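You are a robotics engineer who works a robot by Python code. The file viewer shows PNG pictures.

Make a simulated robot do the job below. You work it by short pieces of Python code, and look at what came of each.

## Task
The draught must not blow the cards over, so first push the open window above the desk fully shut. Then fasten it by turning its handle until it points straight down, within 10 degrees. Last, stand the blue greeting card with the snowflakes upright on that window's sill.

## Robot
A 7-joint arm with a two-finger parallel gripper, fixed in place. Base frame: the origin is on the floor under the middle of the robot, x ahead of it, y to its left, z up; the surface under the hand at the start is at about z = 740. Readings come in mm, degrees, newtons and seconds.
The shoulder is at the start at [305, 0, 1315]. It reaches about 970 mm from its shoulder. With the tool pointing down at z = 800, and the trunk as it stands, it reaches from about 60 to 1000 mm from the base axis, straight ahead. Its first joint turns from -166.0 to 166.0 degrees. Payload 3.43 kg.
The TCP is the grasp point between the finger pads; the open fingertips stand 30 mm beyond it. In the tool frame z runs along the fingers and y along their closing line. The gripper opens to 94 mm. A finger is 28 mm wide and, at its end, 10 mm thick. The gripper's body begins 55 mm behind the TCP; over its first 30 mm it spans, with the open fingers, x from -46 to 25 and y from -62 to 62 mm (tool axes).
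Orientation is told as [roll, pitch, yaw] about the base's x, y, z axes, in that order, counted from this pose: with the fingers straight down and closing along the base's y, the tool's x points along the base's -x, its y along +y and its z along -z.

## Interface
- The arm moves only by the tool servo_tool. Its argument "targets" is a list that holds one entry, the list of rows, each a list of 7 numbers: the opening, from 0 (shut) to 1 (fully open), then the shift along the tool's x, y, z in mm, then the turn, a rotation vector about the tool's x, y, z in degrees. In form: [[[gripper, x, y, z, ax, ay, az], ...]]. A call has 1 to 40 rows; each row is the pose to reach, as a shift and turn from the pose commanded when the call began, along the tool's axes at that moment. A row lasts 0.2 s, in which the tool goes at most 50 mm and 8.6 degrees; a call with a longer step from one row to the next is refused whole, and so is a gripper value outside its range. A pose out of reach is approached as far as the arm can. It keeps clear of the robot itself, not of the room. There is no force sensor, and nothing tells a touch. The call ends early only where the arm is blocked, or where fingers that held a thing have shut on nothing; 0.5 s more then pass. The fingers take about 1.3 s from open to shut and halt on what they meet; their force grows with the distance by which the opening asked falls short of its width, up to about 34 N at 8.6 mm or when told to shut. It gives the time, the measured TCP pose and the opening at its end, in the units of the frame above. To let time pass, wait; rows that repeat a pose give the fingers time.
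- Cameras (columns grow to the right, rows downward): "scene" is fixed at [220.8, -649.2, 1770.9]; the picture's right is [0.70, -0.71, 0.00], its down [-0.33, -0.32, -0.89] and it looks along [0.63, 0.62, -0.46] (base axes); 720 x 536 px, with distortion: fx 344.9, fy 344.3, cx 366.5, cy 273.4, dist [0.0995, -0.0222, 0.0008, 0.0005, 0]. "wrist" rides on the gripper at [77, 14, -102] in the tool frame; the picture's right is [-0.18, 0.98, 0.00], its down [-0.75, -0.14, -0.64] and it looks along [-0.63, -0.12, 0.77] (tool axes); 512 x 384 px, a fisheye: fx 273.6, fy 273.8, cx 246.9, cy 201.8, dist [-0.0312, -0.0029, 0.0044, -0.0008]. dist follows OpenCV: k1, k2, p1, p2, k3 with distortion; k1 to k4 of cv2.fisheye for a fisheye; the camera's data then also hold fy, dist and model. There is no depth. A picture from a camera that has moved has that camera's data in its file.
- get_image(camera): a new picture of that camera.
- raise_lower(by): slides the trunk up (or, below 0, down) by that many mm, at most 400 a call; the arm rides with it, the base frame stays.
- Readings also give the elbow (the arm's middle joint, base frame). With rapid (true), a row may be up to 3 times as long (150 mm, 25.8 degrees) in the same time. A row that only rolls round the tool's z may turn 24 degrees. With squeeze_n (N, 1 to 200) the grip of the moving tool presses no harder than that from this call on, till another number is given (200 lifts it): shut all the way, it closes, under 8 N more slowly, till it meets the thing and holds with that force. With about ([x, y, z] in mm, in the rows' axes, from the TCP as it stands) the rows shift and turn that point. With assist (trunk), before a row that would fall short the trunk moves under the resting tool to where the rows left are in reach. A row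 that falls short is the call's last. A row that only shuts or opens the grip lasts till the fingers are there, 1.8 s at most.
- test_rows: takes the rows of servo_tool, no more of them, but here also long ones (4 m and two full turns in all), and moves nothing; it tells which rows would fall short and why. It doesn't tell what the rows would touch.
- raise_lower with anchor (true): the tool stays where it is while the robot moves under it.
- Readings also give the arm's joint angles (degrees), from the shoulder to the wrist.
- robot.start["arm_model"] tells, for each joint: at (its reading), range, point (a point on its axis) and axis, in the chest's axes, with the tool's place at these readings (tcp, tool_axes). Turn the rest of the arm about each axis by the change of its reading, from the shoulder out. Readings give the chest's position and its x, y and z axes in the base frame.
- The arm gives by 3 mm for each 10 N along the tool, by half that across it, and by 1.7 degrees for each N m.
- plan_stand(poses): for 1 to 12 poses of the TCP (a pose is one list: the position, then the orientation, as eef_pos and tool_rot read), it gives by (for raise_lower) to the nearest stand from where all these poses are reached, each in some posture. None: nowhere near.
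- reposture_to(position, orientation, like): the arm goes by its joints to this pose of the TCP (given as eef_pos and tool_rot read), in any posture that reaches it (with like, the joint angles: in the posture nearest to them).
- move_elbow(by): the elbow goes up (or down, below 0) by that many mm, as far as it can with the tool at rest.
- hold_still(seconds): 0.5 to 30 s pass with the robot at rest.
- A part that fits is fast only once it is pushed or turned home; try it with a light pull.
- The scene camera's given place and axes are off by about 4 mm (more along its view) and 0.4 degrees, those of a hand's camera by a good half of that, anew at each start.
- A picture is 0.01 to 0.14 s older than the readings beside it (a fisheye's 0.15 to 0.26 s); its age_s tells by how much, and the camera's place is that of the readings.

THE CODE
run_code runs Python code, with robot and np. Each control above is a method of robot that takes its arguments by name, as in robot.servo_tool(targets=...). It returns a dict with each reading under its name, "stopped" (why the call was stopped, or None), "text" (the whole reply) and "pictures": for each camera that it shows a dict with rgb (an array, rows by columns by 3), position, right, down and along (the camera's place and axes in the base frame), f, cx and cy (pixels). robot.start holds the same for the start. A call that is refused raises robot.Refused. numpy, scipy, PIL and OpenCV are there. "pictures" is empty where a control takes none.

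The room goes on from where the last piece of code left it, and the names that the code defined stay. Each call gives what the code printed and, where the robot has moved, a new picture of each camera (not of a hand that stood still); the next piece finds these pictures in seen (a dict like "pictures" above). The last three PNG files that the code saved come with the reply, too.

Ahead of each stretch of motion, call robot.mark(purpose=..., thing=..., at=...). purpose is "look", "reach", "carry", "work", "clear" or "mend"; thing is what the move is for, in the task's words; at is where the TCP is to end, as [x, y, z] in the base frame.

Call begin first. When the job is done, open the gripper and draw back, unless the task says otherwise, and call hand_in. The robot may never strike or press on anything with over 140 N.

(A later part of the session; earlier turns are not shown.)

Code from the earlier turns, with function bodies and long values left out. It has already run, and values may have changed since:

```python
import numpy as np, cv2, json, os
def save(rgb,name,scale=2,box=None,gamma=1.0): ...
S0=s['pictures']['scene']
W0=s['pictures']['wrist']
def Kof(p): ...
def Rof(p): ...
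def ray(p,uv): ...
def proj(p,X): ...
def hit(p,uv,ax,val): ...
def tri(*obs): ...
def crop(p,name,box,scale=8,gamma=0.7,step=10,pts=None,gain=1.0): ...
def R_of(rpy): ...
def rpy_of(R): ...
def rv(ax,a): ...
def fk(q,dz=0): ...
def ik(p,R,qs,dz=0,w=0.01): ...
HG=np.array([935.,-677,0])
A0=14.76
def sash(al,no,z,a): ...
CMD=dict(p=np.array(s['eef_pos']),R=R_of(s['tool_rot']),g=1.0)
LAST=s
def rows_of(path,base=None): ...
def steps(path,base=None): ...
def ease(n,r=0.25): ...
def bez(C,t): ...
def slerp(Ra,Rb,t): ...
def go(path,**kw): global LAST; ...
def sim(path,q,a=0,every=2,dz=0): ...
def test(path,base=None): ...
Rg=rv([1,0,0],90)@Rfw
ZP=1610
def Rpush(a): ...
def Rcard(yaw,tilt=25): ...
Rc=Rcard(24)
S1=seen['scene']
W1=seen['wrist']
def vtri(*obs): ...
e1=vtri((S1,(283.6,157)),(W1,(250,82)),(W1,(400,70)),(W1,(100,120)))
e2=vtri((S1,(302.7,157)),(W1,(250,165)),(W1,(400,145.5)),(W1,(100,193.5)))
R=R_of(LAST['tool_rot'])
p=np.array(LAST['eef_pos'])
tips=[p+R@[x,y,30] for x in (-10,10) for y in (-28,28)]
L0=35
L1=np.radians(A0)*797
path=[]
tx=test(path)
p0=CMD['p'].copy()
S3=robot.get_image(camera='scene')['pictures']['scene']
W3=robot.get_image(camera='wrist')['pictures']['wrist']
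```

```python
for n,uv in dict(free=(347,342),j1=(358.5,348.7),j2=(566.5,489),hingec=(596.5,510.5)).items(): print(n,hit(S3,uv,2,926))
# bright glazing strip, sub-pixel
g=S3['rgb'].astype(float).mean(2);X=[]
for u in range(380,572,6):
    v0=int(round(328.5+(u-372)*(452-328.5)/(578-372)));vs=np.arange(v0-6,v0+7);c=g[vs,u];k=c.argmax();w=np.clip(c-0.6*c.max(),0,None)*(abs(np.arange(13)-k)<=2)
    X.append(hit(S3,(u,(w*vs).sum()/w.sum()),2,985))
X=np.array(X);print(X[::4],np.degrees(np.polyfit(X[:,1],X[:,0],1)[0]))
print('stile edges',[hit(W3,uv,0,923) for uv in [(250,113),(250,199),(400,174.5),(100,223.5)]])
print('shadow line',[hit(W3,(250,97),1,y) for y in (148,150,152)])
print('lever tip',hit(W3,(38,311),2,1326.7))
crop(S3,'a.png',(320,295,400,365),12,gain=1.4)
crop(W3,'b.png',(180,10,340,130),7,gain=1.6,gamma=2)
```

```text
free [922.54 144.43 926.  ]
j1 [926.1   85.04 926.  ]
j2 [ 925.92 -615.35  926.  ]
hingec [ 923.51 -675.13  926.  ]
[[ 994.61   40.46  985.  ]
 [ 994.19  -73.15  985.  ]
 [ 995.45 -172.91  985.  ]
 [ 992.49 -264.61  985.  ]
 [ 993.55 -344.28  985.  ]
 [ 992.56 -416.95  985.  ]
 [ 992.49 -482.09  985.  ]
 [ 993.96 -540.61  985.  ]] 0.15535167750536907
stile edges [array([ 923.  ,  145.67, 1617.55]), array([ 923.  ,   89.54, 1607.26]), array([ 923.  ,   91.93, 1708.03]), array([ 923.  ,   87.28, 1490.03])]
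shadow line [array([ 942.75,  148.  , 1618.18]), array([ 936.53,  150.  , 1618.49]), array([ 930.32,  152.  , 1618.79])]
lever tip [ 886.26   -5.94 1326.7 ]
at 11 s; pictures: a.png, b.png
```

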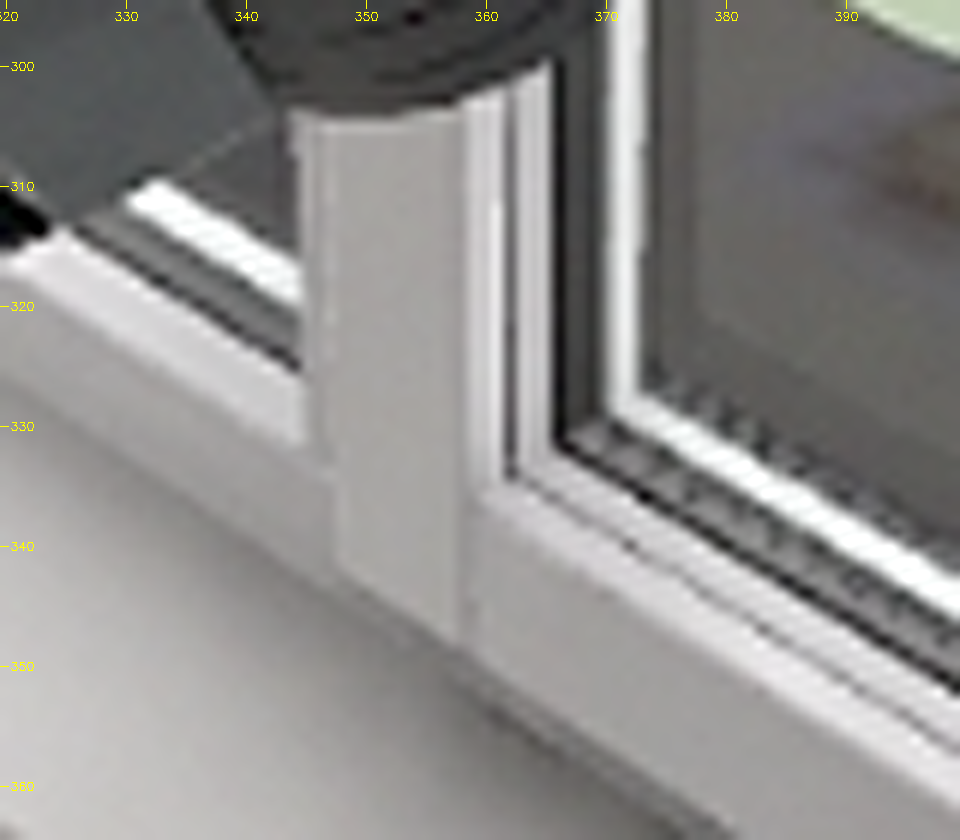

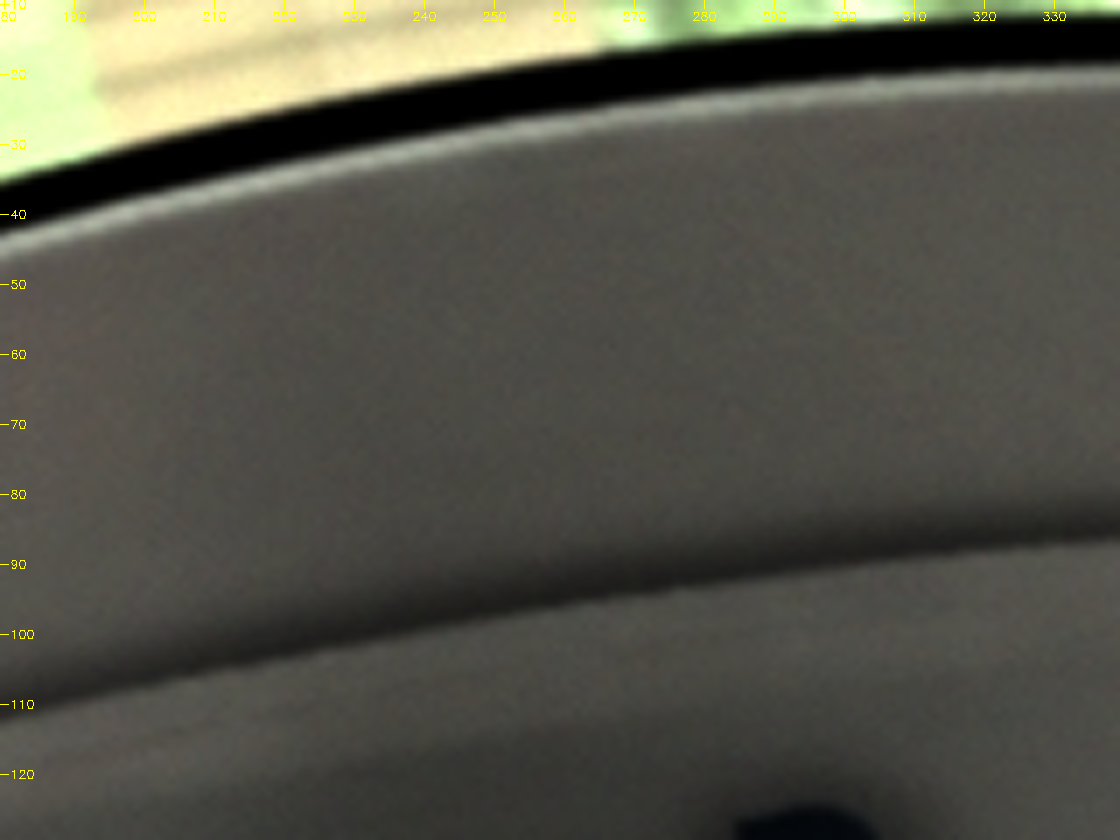

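```python
HAX=np.array([886.,118.5,1326.7]); RG=70
qn=np.array(LAST['joint angles'])
def hpose(t,x=874,r=None): return (np.array([x,HAX[1],HAX[2]])+rv([1,0,0],t)@[0,-(r or RG),0],rv([1,0,0],t)@Rg)
for DZ in (150,200,240,284):
    up=np.array([0,0,DZ]);print('DZ',DZ)
    ph=hpose(0,828)[0]+up
    pa=[(CMD['p']+(ph-CMD['p'])*t,Rg,.5) for t in (.5,1)]
    pb=[(hpose(t)[0]+up,hpose(t)[1],.2) for t in (0,30,60,90)]
    pc=np.array([765,-42,845.])+up
    pd=[(bez([pb[-1][0],pb[-1][0]+[-120,0,0],pc-200*Rc[:,2],pc],t),slerp(pb[-1][1],Rc,np.clip((t-.15)/.8,0,1)),.5) for t in np.linspace(0.125,1,8)]
    sim([(p-up,R,g) for p,R,g in pa+pb+pd],qn,every=5,dz=-DZ)
    print(test(pa+pb+pd))
```

```text
DZ 150
0 [ 866.   84. 1393.] [  44.  102.  -59.  124. -151.   87.  -18.] e 0.0 elbow [ 608. -248. 1267.] gap 311
5 [ 874.  118. 1257.] [  43.  106.  -84.  130. -164.   87.   96.] e 0.0 elbow [ 613. -236. 1283.] gap 306
10 [ 734.   -6. 1055.] [  72.  118.  -99.  147. -141.   48.   91.] e 17.2 elbow [ 452. -330. 1350.] gap 467
13 [765. -42. 845.] [  56.  109. -129.  127. -129.   33.   68.] e 0.0 elbow [ 550. -304. 1274.] gap 369
would fall short: row 9, 10, 11, 12, 13 (row 9: joint 4 at its end (1 is at the shoulder); short by 38.0 mm and 7.0 degrees; another posture of the arm reaches the last pose; with assist the robot looks for a place from which the rows are in reach)
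DZ 200
0 [ 866.   84. 1368.] [  44.  104.  -57.  121. -149.   87.  -19.] e 0.0 elbow [ 607. -244. 1232.] gap 312
5 [ 874.  118. 1257.] [  39.   93.  -68.  128. -164.   91.   75.] e 0.0 elbow [ 640. -224. 1153.] gap 279
10 [ 734.   -6. 1055.] [  77.  118.  -87.  147. -127.   50.   82.] e 10.2 elbow [ 423. -337. 1307.] gap 496
13 [765. -42. 845.] [  62.  108. -117.  129. -117.   40.   56.] e 0.0 elbow [ 516. -329. 1223.] gap 403
would fall short: row 10, 11, 12 (row 10: joint 4 at its end (1 is at the shoulder); short by 67.0 mm and 11.0 degrees; another posture of the arm reaches the last pose; with assist the robot looks for a place from which the rows are in reach)
DZ 240
0 [ 866.   84. 1348.] [  43.  105.  -55.  119. -147.   86.  -21.] e 0.0 elbow [ 606. -240. 1203.] gap 313
5 [ 874.  118. 1257.] [  34.   88.  -58.  125. -164.   94.   63.] e 0.0 elbow [ 659. -197. 1085.] gap 260
10 [ 734.   -6. 1055.] [  58.   68.  -52.  147. -121.  105.   47.] e 0.0 elbow [ 535. -308.  948.] gap 384
13 [765. -42. 845.] [  68.   54.  -75.  131. -123.  100.   23.] e 0.0 elbow [ 465. -293.  847.] gap 454
would fall short: row 11 (row 11: joint 4 at its end (1 is at the shoulder); short by 38.0 mm and 5.0 degrees; another posture of the arm reaches the last pose; with assist the robot looks for a place from which the rows are in reach)
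DZ 284
0 [ 866.   84. 1326.] [  43.  107.  -54.  116. -145.   86.  -22.] e 0.0 elbow [ 604. -235. 1171.] gap 315
5 [ 874.  118. 1257.] [  28.   87.  -49.  121. -164.   97.   54.] e 0.0 elbow [ 675. -165. 1036.] gap 244
10 [ 734.   -6. 1055.] [  49.   68.  -39.  144. -118.  115.   45.] e 0.0 elbow [ 579. -272.  910.] gap 340
13 [765. -42. 845.] [  60.   50.  -60.  131. -122.  112.   21.] e 0.0 elbow [ 495. -260.  787.] gap 424
every row is in reach
at 11 s; pictures: scene, wrist
```

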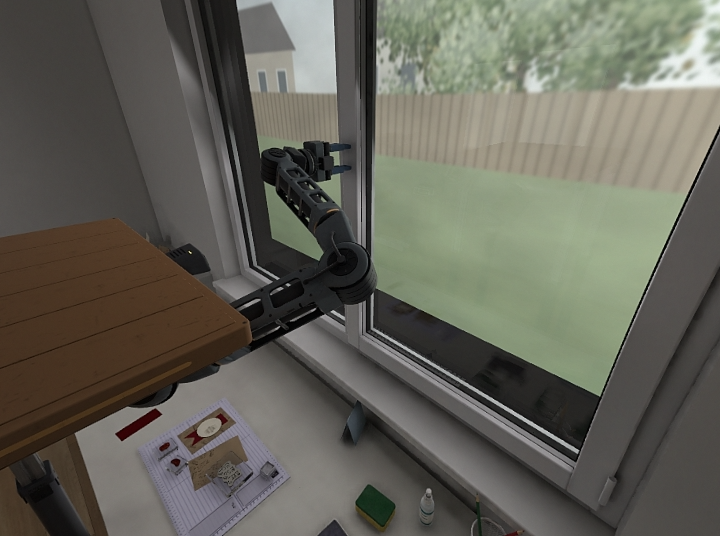

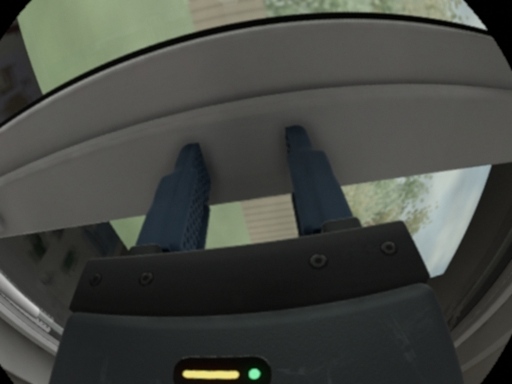

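```python
DZ=200;up=np.array([0,0,DZ])
ph=hpose(0,828)[0]
p0=CMD['p'].copy()
path=[(bez([p0,p0+[-60,0,0],ph+up+[0,5,45],ph+up],t),Rg,.5) for t in ease(8)]
print(steps(path));tx=test(path+[(hpose(t)[0]+up,hpose(t)[1],.2) for t in (0,30,60,93)]);print(tx)
if tx.startswith('every'):
    robot.mark(purpose='reach',thing='window handle',at=ph.tolist())
    r=go(path)
    if r['stopped'] is None and np.linalg.norm(np.array(r['eef_pos'])-CMD['p'])<6:
        r=robot.raise_lower(by=-DZ);LAST=r;CMD['p']=CMD['p']-up;print(r['text'],CMD['p'])
```

```text
(8, np.float64(23.161161148531203), np.float64(0.0))
every row is in reach
time_s: 13.0
eef_pos: [825.7, 47.7, 1527.3]
tool_rot: [89.8, 0.1, -90.0]
grip_width: 45.8
joint angles: [50.7, 98.9, -55.7, 132.1, -148.9, 89.3, -17.9]
elbow: [582.5, -287.9, 1397.7]
joints allow a turn about the tool's z of: [220.0, -60.0]
trunk travel left (down, up): [-430.0, 60.0]
chest position: [306.6, 0.1, 1313.4]
chest axes: [[1.0, 0.0, -0.0015], [0.0, 1.0, 0.0002], [0.0015, -0.0002, 1.0]]
stopped None | err [-2.3 -0.8  0.6] [0.1 0.2 0. ]
time_s: 15.6
eef_pos: [824.8, 47.8, 1327.7]
tool_rot: [89.8, 0.0, -90.1]
grip_width: 45.8
joint angles: [50.4, 98.3, -55.5, 132.2, -149.2, 89.6, -18.5]
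elbow: [583.6, -284.6, 1198.3]
trunk travel left (down, up): [-230.0, 260.0]
chest position: [306.4, -0.2, 1116.9]
chest axes: [[1.0, 0.0, -0.0016], [0.0, 1.0, 0.0002], [0.0016, -0.0002, 1.0]] [ 828.    48.5 1326.7]
at 16 s; pictures: scene, wrist
```

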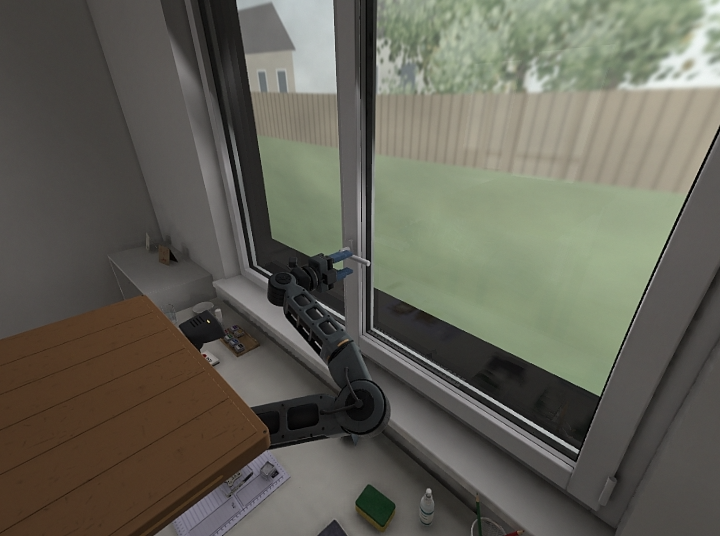

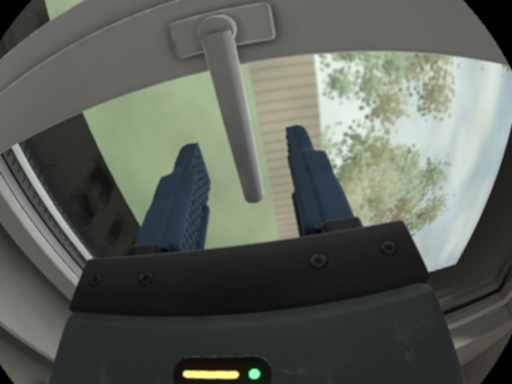

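```python
def pics(): return robot.get_image(camera='scene')['pictures']['scene'],robot.get_image(camera='wrist')['pictures']['wrist']
S4,W4=pics()
pts=[[x,118.5,1326.7] for x in (878,886,915,923)]+[[886,y,1326.7] for y in (90,48,-5)]
crop(W4,'a.png',(150,0,310,220),6,pts=proj(W4,pts),gain=1.3,gamma=1.2)
crop(S4,'b.png',(320,225,385,290),14,pts=proj(S4,pts),gain=1.3)
crop(S4,'c.png',(100,210,270,370),6,gain=2)
print(np.abs(S4['rgb'][320:470,400:580].astype(float)-S3['rgb'][320:470,400:580]).mean(), cv2.phaseCorrelate(S4['rgb'][20:120,340:390].mean(2),S3['rgb'][20:120,340:390].mean(2)))
```

```text
1.8333703703703703 ((0.03055407647406838, -0.04120000846639016), 1.0243755080750163)
at 16 s; pictures: a.png, b.png, c.png
```

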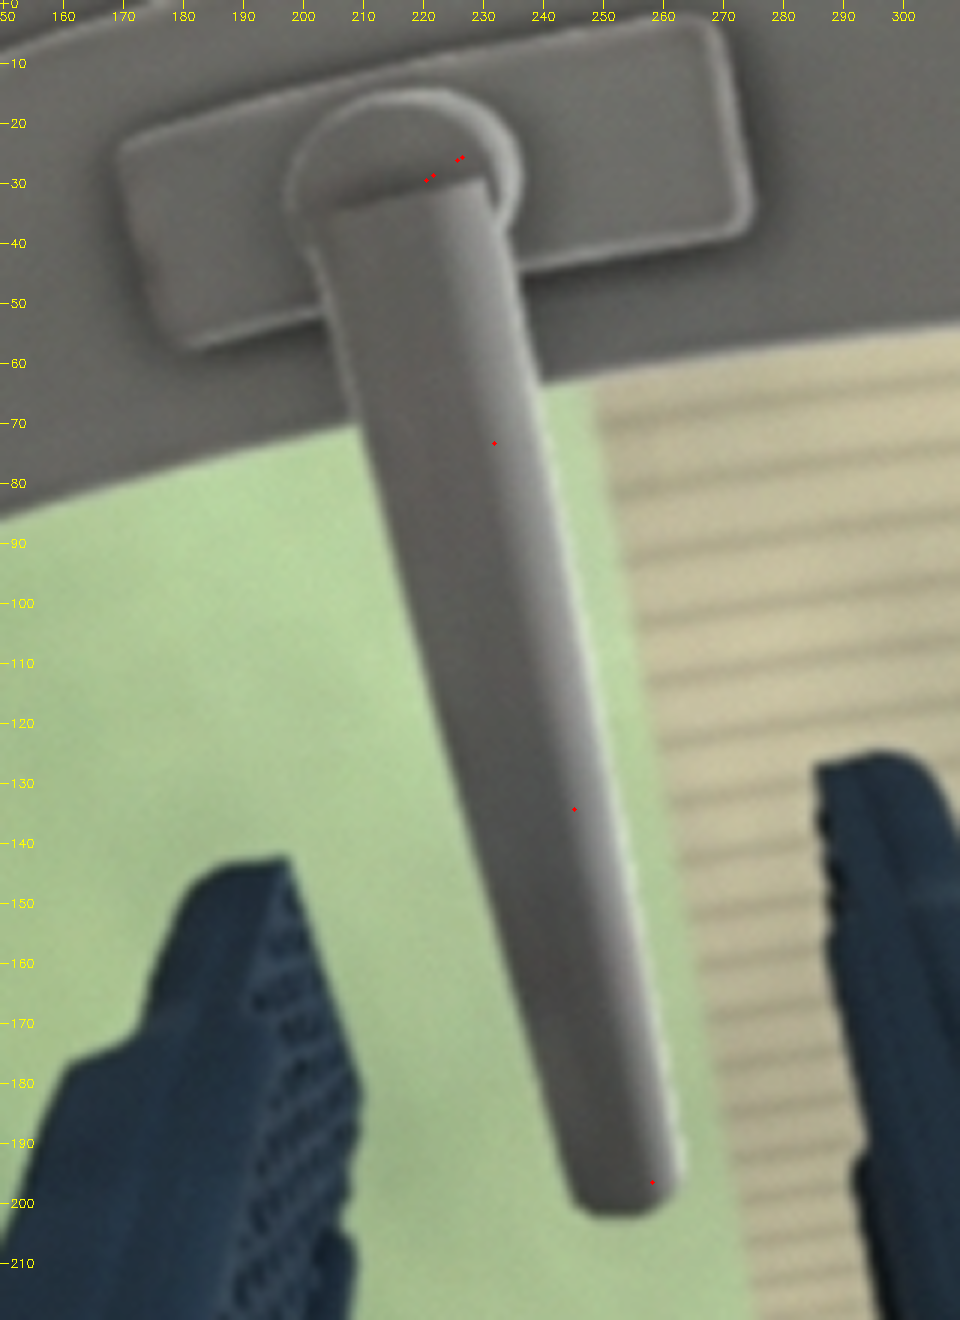

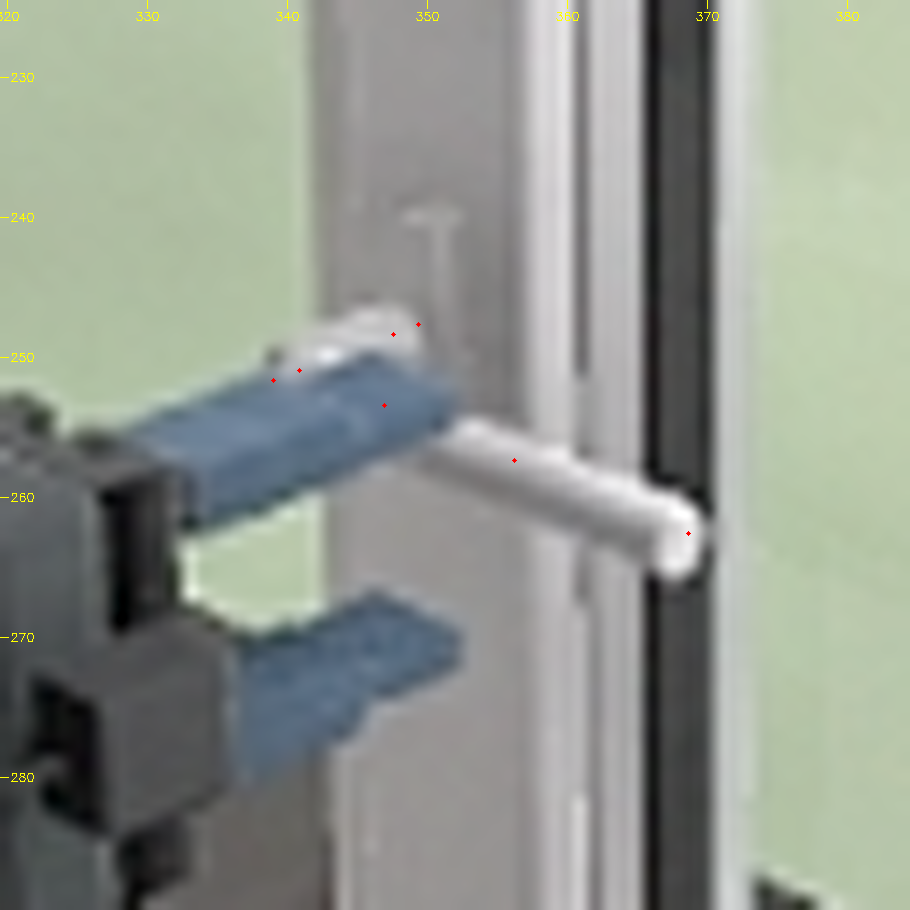

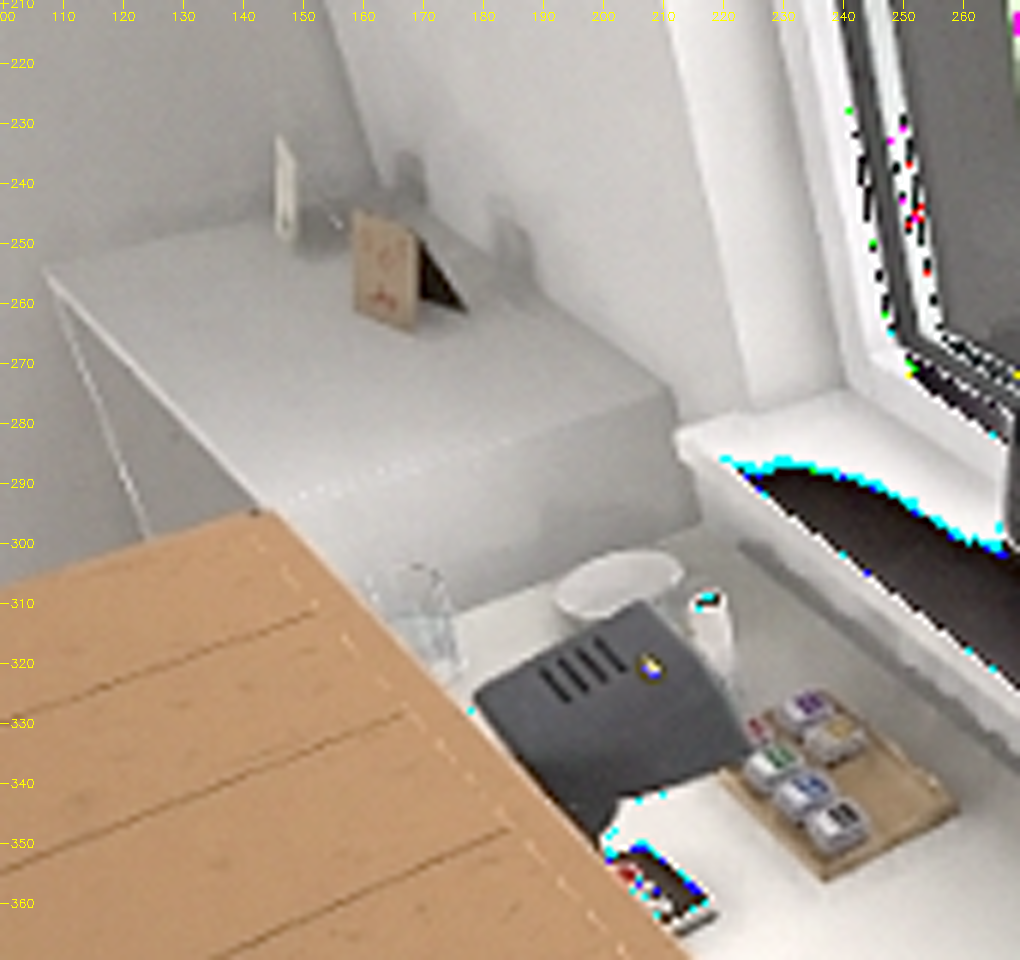

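```python
print('tip',tri((S4,(368,263)),(W4,(253.5,196))))
print('neck face',[hit(W4,(216,32),0,x) for x in (874,878)])
c=np.array([hit(W4,uv,0,914) for uv in [(168.5,23),(268.5,1),(275.5,38),(178,58.5)]]);print(c,c.mean(0))
for a,b in [((209.5,70),(239.5,64)),((229,140),(254.5,136)),((244,197),(263.5,194))]:
    A=hit(W4,a,0,884);B=hit(W4,b,0,884);print((A+B)/2,np.linalg.norm(A-B))
p=np.array(LAST['eef_pos'])
print('finger tips',[hit(W4,uv,0,p[0]+30) for uv in [(197.5,142),(285.5,127),(210,181),(288.5,166)]],p)
```

```text
tip (array([ 885.4,   -3. , 1324.1]), [array([-0. ,  0.2]), array([ 0.8, -0.5])])
neck face [array([ 874.  ,  117.79, 1324.57]), array([ 878.  ,  117.6 , 1324.09])]
[[ 914.    131.25 1290.04]
 [ 914.    131.47 1357.52]
 [ 914.    104.33 1357.63]
 [ 914.    103.73 1289.91]] [ 914.    117.7  1323.77]
[ 884.     95.29 1323.52] 17.77465703111924
[ 884.     46.77 1324.25] 16.807034224193035
[ 884.     -1.8  1323.82] 14.827115539181836
finger tips [array([ 854.8 ,   63.45, 1303.77]), array([ 854.8 ,   63.56, 1351.3 ]), array([ 854.8 ,   36.92, 1303.78]), array([ 854.8 ,   39.04, 1350.33])] [ 824.8   47.8 1327.7]
at 16 s; pictures: none, as the robot has not moved
```

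```python
HAX=np.array([884.5,117.7,1324.0])
CMD['p']=np.array(LAST['eef_pos'])
p0=CMD['p'].copy();pg=hpose(0,878)[0]
path=[(bez([p0,[p0[0]+20,pg[1],pg[2]],pg],t),Rg,.5-.1*t) for t in ease(5)]+[(pg,Rg,0)]
robot.mark(purpose='reach',thing='window handle',at=pg.tolist())
r=go(path)
print(test([(*hpose(t,878),0) for t in (15,30,45,60,75,92)]))
```

```text
time_s: 17.8
eef_pos: [877.4, 48.1, 1328.2]
tool_rot: [90.2, 0.2, -90.1]
grip_width: 21.0
joint angles: [48.3, 97.3, -59.0, 124.5, -152.9, 83.1, -20.5]
elbow: [594.9, -275.0, 1188.5]
joints allow a turn about the tool's z of: [220.0, -60.0]
trunk travel left (down, up): [-230.0, 260.0]
chest position: [305.4, 0.5, 1116.6]
chest axes: [[1.0, 0.0, -0.0012], [0.0, 1.0, 0.0002], [0.0012, -0.0002, 1.0]]
stopped None | err [-0.6  0.4  4.2] [ 0.2 -0.2 -0.1]
every row is in reach
at 18 s; pictures: scene, wrist
```

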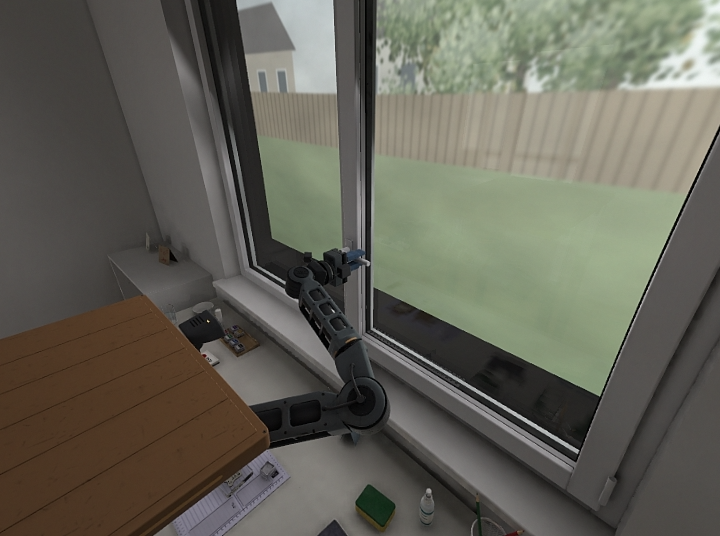

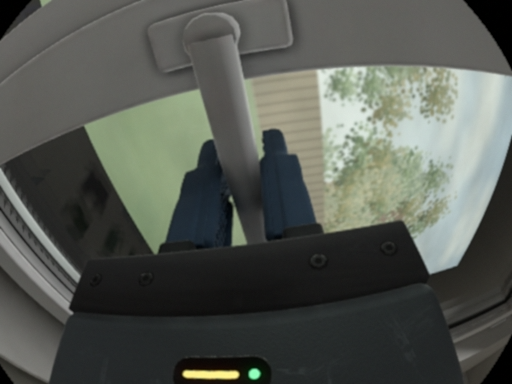

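```python
r=robot.get_image(camera='wrist');print(r['text']);W5=r['pictures']['wrist'];print(W5['position'],W4['position'])
pts=[[x,117.7,1324] for x in (876,884.5,914)]+[[884.5,y,1324] for y in (90,48,-5)]
crop(W5,'a.png',(130,0,340,260),5,pts=proj(W5,pts),gain=1.3,gamma=.8)
```

```text
taken
[ 775.4  123.6 1342.9] [ 724.6  124.9 1342.6]
at 18 s; pictures: a.png
```

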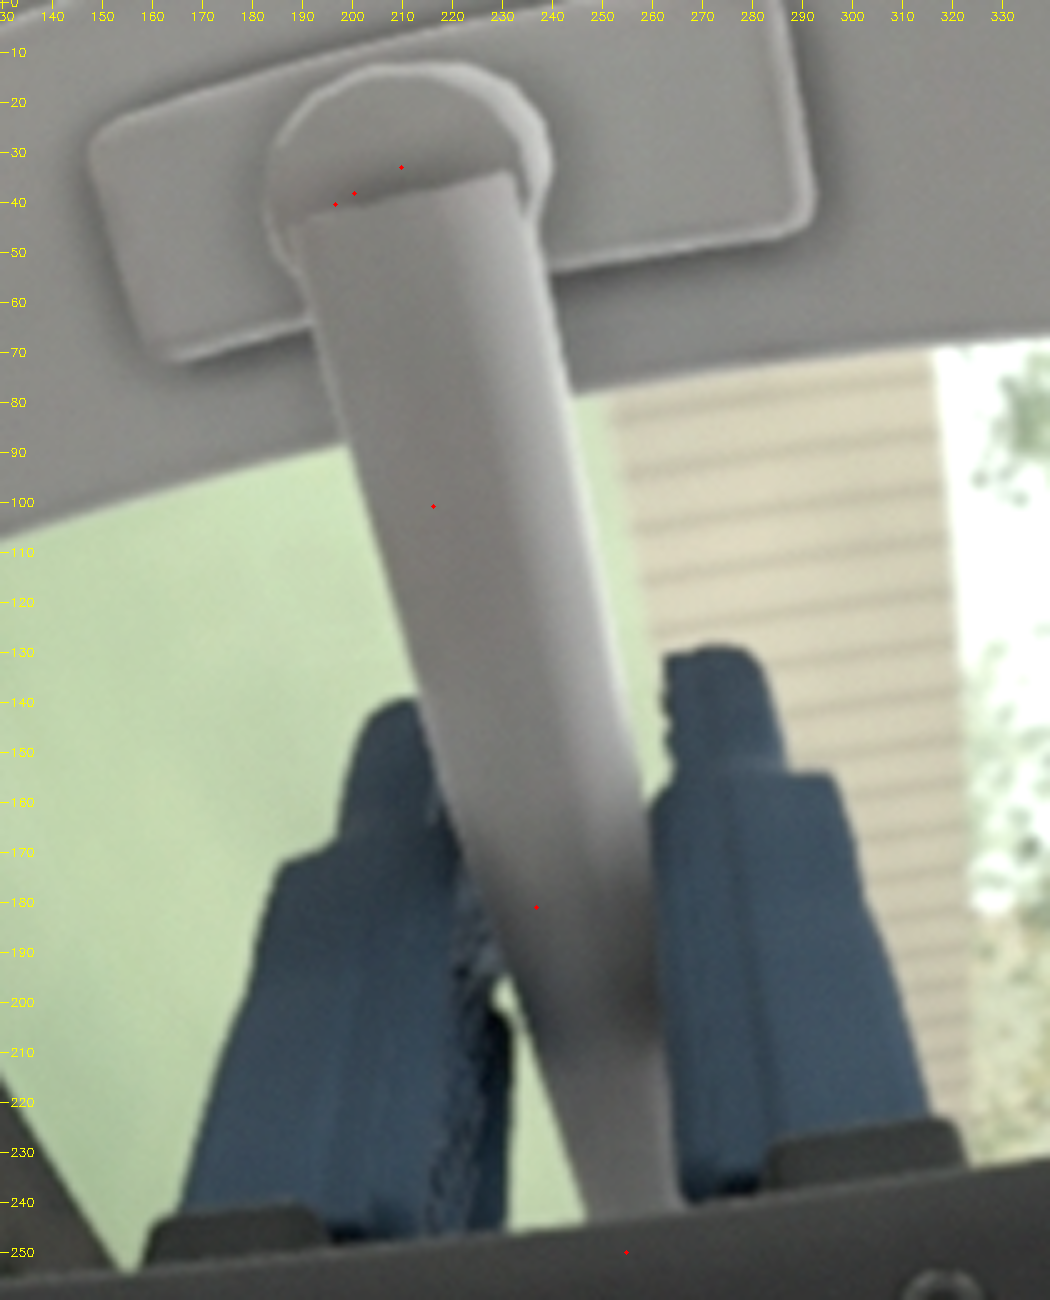

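```python
print({k:v for k,v in r.items() if k!='pictures'},W5['age_s'])
S5,W5=pics();print(W5['position'],W5['age_s'])
print('tips',[hit(W5,uv,0,775.4+131) for uv in [(262.3,131),(229,195)]])
for x in (884.5,888):
  for a,b in [((199,88),(244.5,79)),((213.5,140),(254.5,133)),((231,195),(260,192)),((247,244),(266,242))]:
    A=hit(W5,a,0,x);B=hit(W5,b,0,x);print(A,B,np.linalg.norm(A-B))
crop(W5,'a.png',(180,110,320,260),8,gain=1.0,gamma=.55)
crop(S5,'b.png',(320,225,385,290),14,gain=1.0)
```

```text
{'stopped': None, 'text': 'taken', 'taken': ''} 0.253
[ 775.4  123.6 1342.9] 0.253
tips [array([ 906.4 ,   61.93, 1340.03]), array([ 906.4 ,   23.34, 1313.39])]
[ 884.5    97.1  1318.44] [ 884.5    96.94 1337.34] 18.900653708134705
[ 884.5    72.02 1318.47] [ 884.5    71.88 1336.99] 18.520228110673877
[ 884.5    39.91 1319.33] [ 884.5    39.04 1334.15] 14.843032280901312
[ 884.5     1.41 1320.38] [ 884.5     0.98 1331.88] 11.509700931006025
[ 888.     96.25 1317.66] [ 888.     96.09 1337.17] 19.50699915248372
[ 888.     70.37 1317.68] [ 888.     70.22 1336.8 ] 19.11436925079625
[ 888.     37.22 1318.57] [ 888.     36.33 1333.87] 15.319206552057828
[ 888.     -2.51 1319.66] [ 888.     -2.96 1331.53] 11.878939732642621
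at 18 s; pictures: a.png, b.png
```

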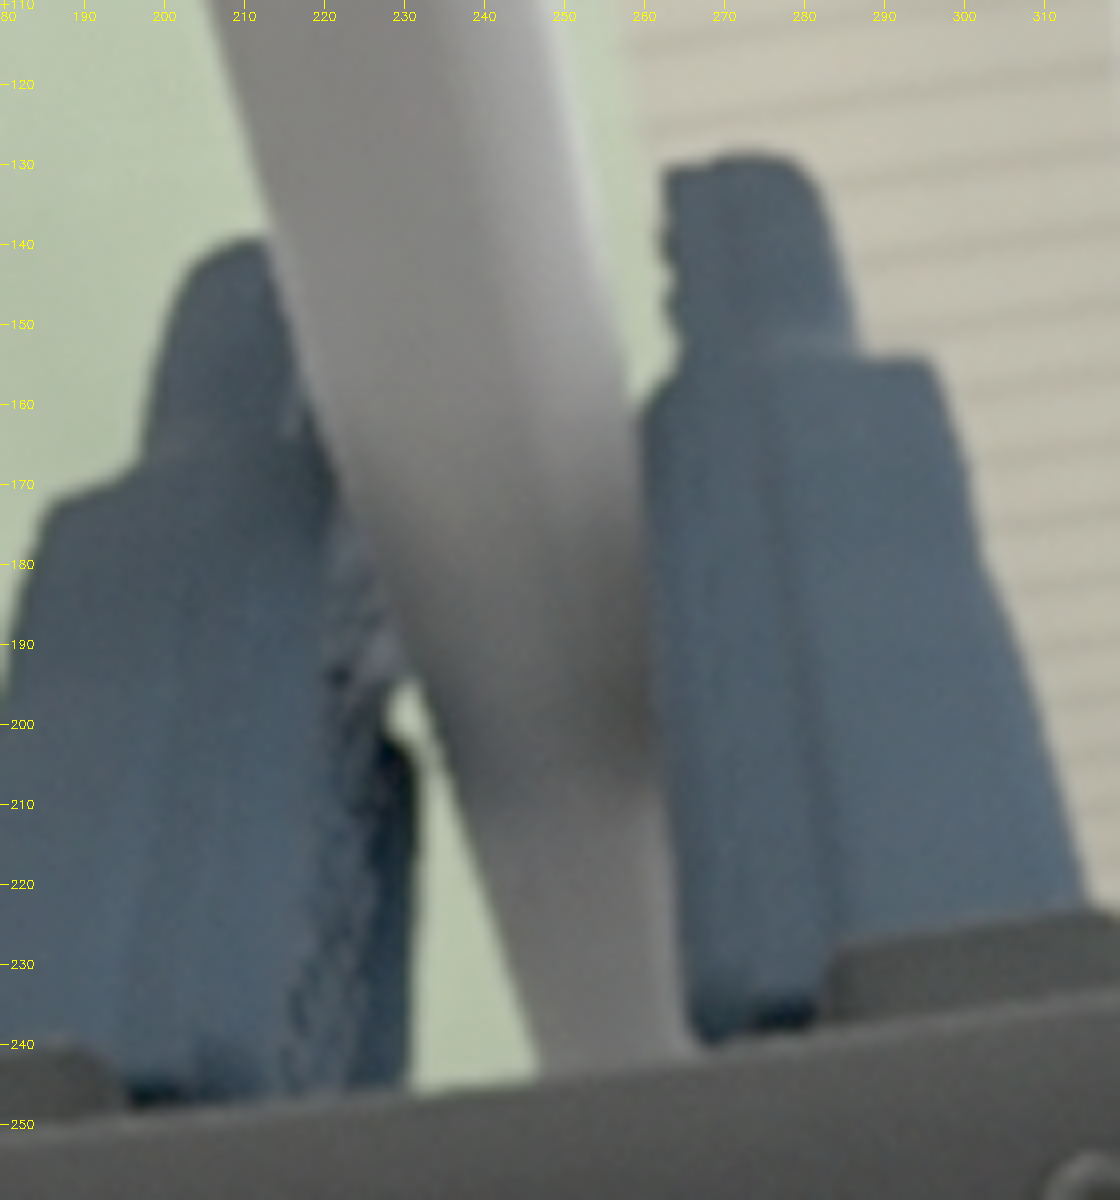

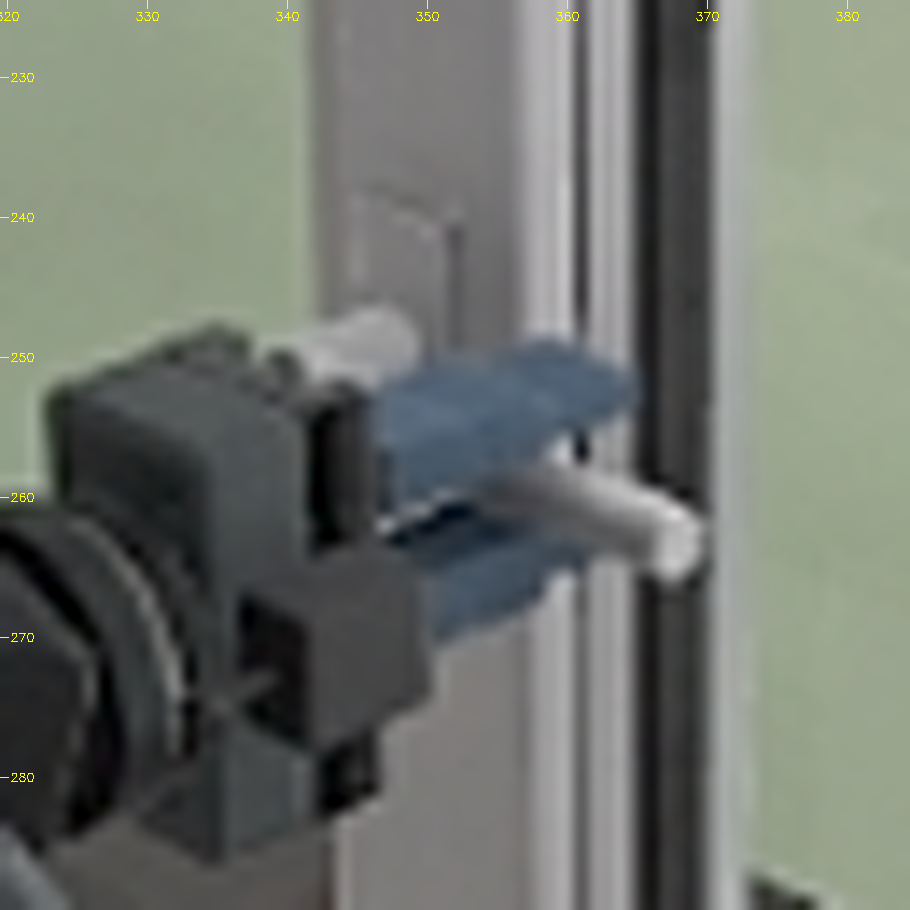

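```python
path=[(*hpose(91*t,878),0) for t in ease(16)]
print(steps(path));tx=test(path);print(tx)
if tx.startswith('every'):
    robot.mark(purpose='work',thing='window handle',at=path[-1][0].tolist())
    r=go(path)
```

```text
(16, np.float64(8.46496208133712), np.float64(6.932894437282135))
every row is in reach
time_s: 21.5
eef_pos: [880.0, 108.2, 1259.7]
tool_rot: [145.9, 89.3, -34.9]
grip_width: 23.1
joint angles: [40.1, 94.5, -68.5, 127.1, -163.8, 90.5, 75.4]
elbow: [633.2, -229.2, 1161.7]
joints allow a turn about the tool's z of: [90.0, -60.0]
trunk travel left (down, up): [-230.0, 260.0]
chest position: [306.9, -2.1, 1114.2]
chest axes: [[1.0, -0.0001, -0.0011], [0.0001, 1.0, 0.0017], [0.0011, -0.0017, 1.0]]
stopped None | err [  2.   -10.72   5.69] [-1.4  -0.57 -0.81]
at 21 s; pictures: scene, wrist
```

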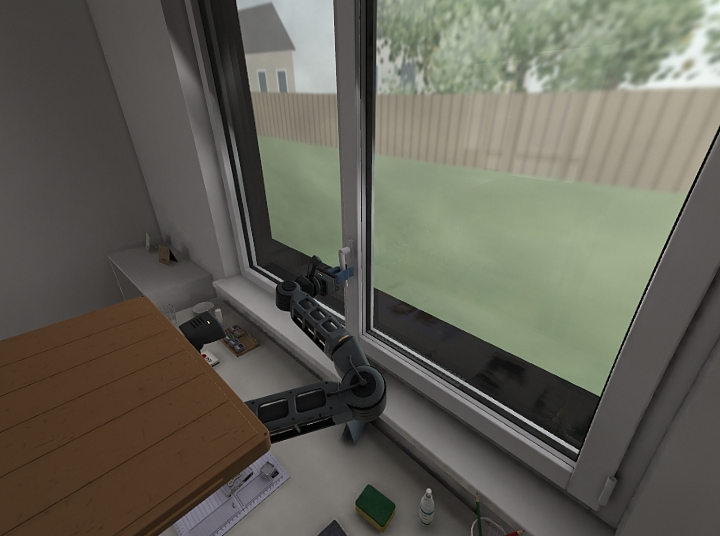

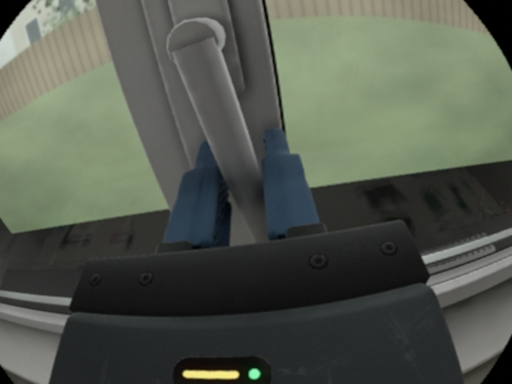

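```python
S6,W6=pics();print(W6['position'])
pts=[[x,117.7,1326] for x in (876,914)]+[[884.5,117.7,z] for z in (1300,1256,1205)]
crop(W6,'a.png',(130,0,340,260),5,pts=proj(W6,pts),gain=1.3,gamma=.8)
crop(S6,'b.png',(315,230,380,300),14,gain=1.0,pts=proj(S6,pts))
```

```text
[ 777.1   95.5 1337. ]
at 21 s; pictures: a.png, b.png
```

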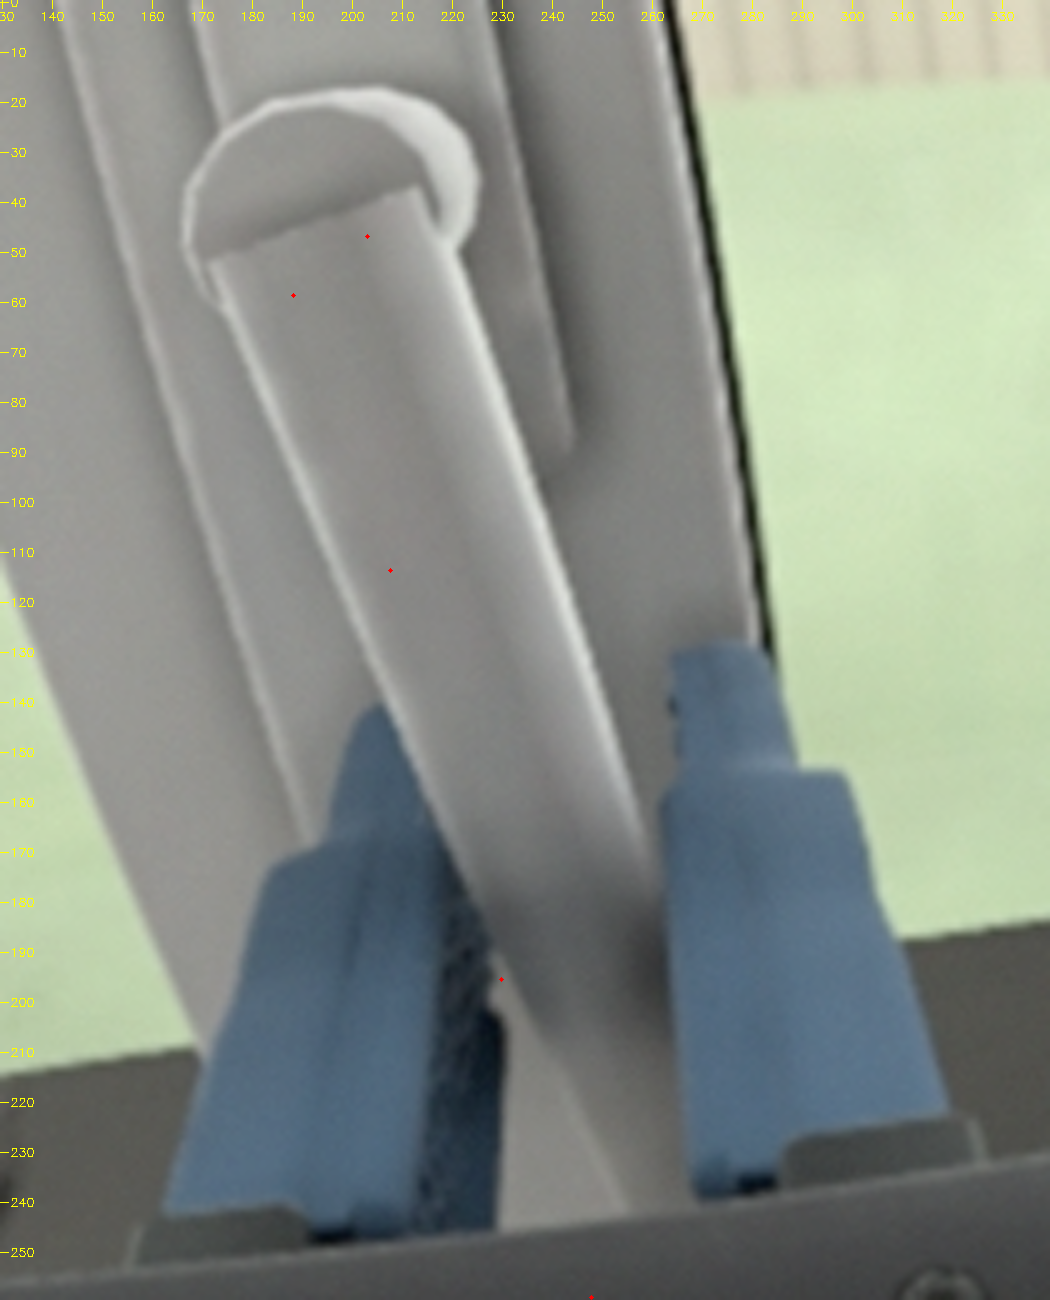

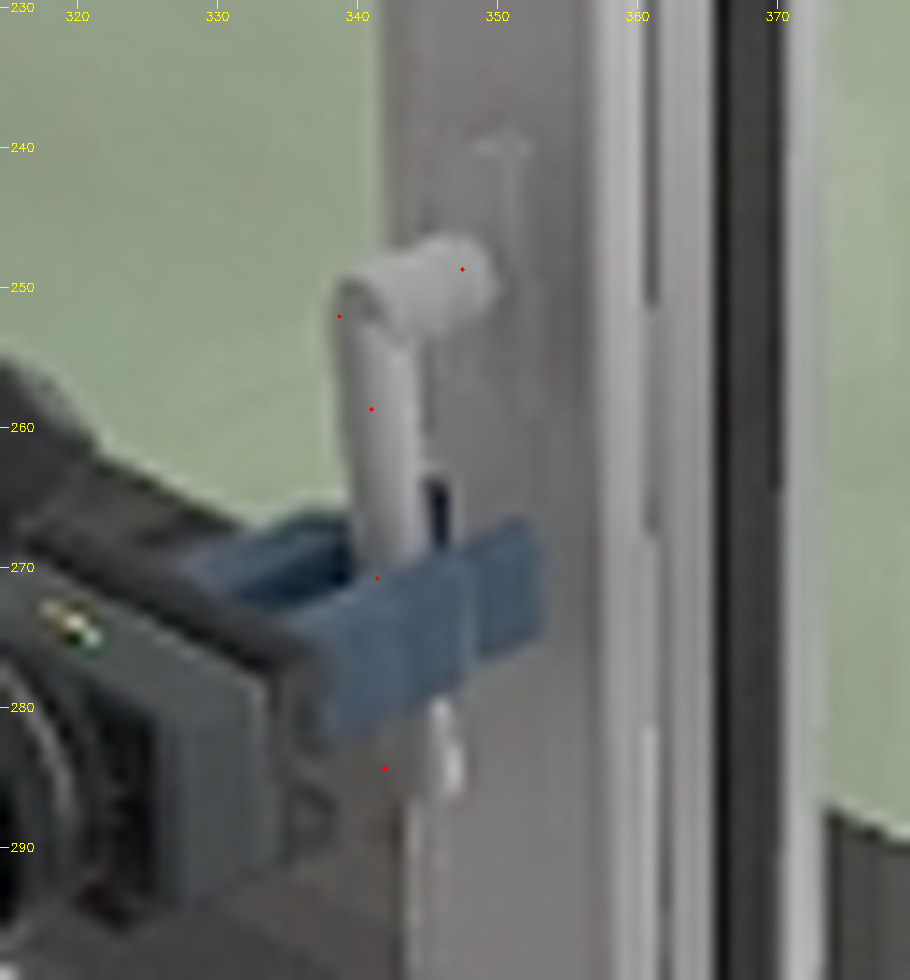

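```python
def ang(W,a,b,x):
    A=hit(W,a,0,x);B=hit(W,b,0,x);return np.degrees(np.arctan2(B[1]-A[1],A[2]-B[2])).round(2),A,B
print('lever L',ang(W6,(177,70),(224,180),884.5));print('lever L2',ang(W6,(177,70),(255,241),884.5))
print('lever R',ang(W6,(222,53),(260,167),884.5))
print('stile L',ang(W6,(141,0),(191,168),923));print('stile R',ang(W6,(262.5,0),(281,128),923))
print('neck',hit(W6,(191.5,44.5),0,876))
print('fk',fk(np.array(LAST['joint angles']),-200)[0],CMD['p'])
print('sash shift',cv2.phaseCorrelate(S6['rgb'][20:120,355:390].mean(2),S3['rgb'][20:120,355:390].mean(2)))
print(test([(CMD['p']+[0,7,2],rv([1,0,0],2)@CMD['R'],0)]))
```

```text
lever L (np.float64(-6.93), array([ 884.5 ,  125.16, 1321.52]), array([ 884.5 ,  118.36, 1265.6 ]))
lever L2 (np.float64(-8.2), array([ 884.5 ,  125.16, 1321.52]), array([ 884.5 ,  110.61, 1220.56]))
lever R (np.float64(-6.24), array([ 884.5 ,  106.31, 1324.09]), array([ 884.5 ,  100.35, 1269.64]))
stile L (np.float64(0.14), array([ 923.  ,  144.94, 1361.56]), array([ 923.  ,  145.21, 1253.2 ]))
stile R (np.float64(0.95), array([ 923.  ,   84.66, 1344.77]), array([ 923.  ,   85.9 , 1270.01]))
neck [ 876.    115.27 1330.87]
fk [ 877.68  111.02 1262.27] [ 878.    118.92 1254.01]
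sash shift ((-0.02044920734857314, 0.02274696971637269), 1.038394171624509)
every row is in reach
at 21 s; pictures: scene, wrist
```

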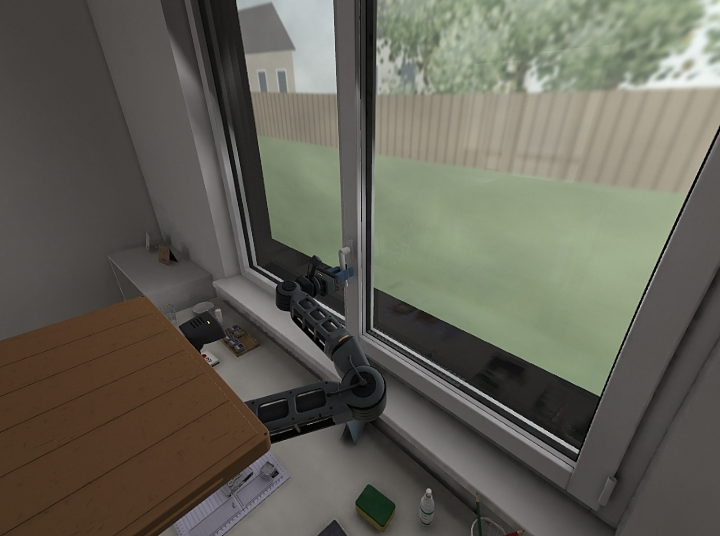

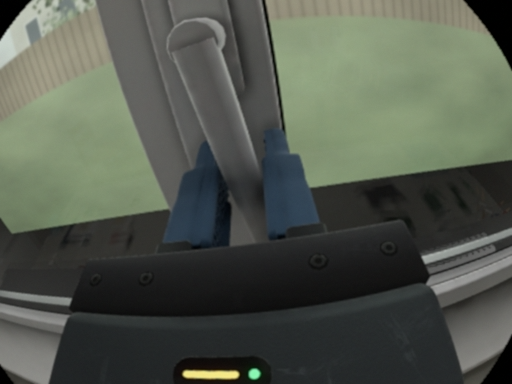

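```python
p0=CMD['p'].copy();R0=CMD['R'].copy()
path=[(p0+np.array([0,6,4])*t,rv([1,0,0],1*t)@R0,0) for t in ease(3)]
robot.mark(purpose='work',thing='window handle',at=path[-1][0].tolist())
r=go(path)
S7,W7=pics()
crop(W7,'a.png',(130,0,340,260),5,gain=1.3,gamma=.8)
```

```text
time_s: 22.4
eef_pos: [878.5, 113.0, 1258.7]
tool_rot: [-93.7, 89.0, 85.2]
grip_width: 22.2
joint angles: [39.0, 94.3, -68.2, 126.7, -163.7, 91.8, 76.4]
elbow: [639.6, -223.1, 1160.1]
joints allow a turn about the tool's z of: [90.0, -60.0]
trunk travel left (down, up): [-230.0, 260.0]
chest position: [307.2, -2.3, 1114.0]
chest axes: [[1.0, -0.0001, -0.0013], [0.0001, 1.0, 0.002], [0.0013, -0.002, 1.0]]
stopped None | err [  0.5  -11.92   0.69] [-1.   -0.05 -1.1 ]
at 22 s; pictures: scene, wrist, a.png
```

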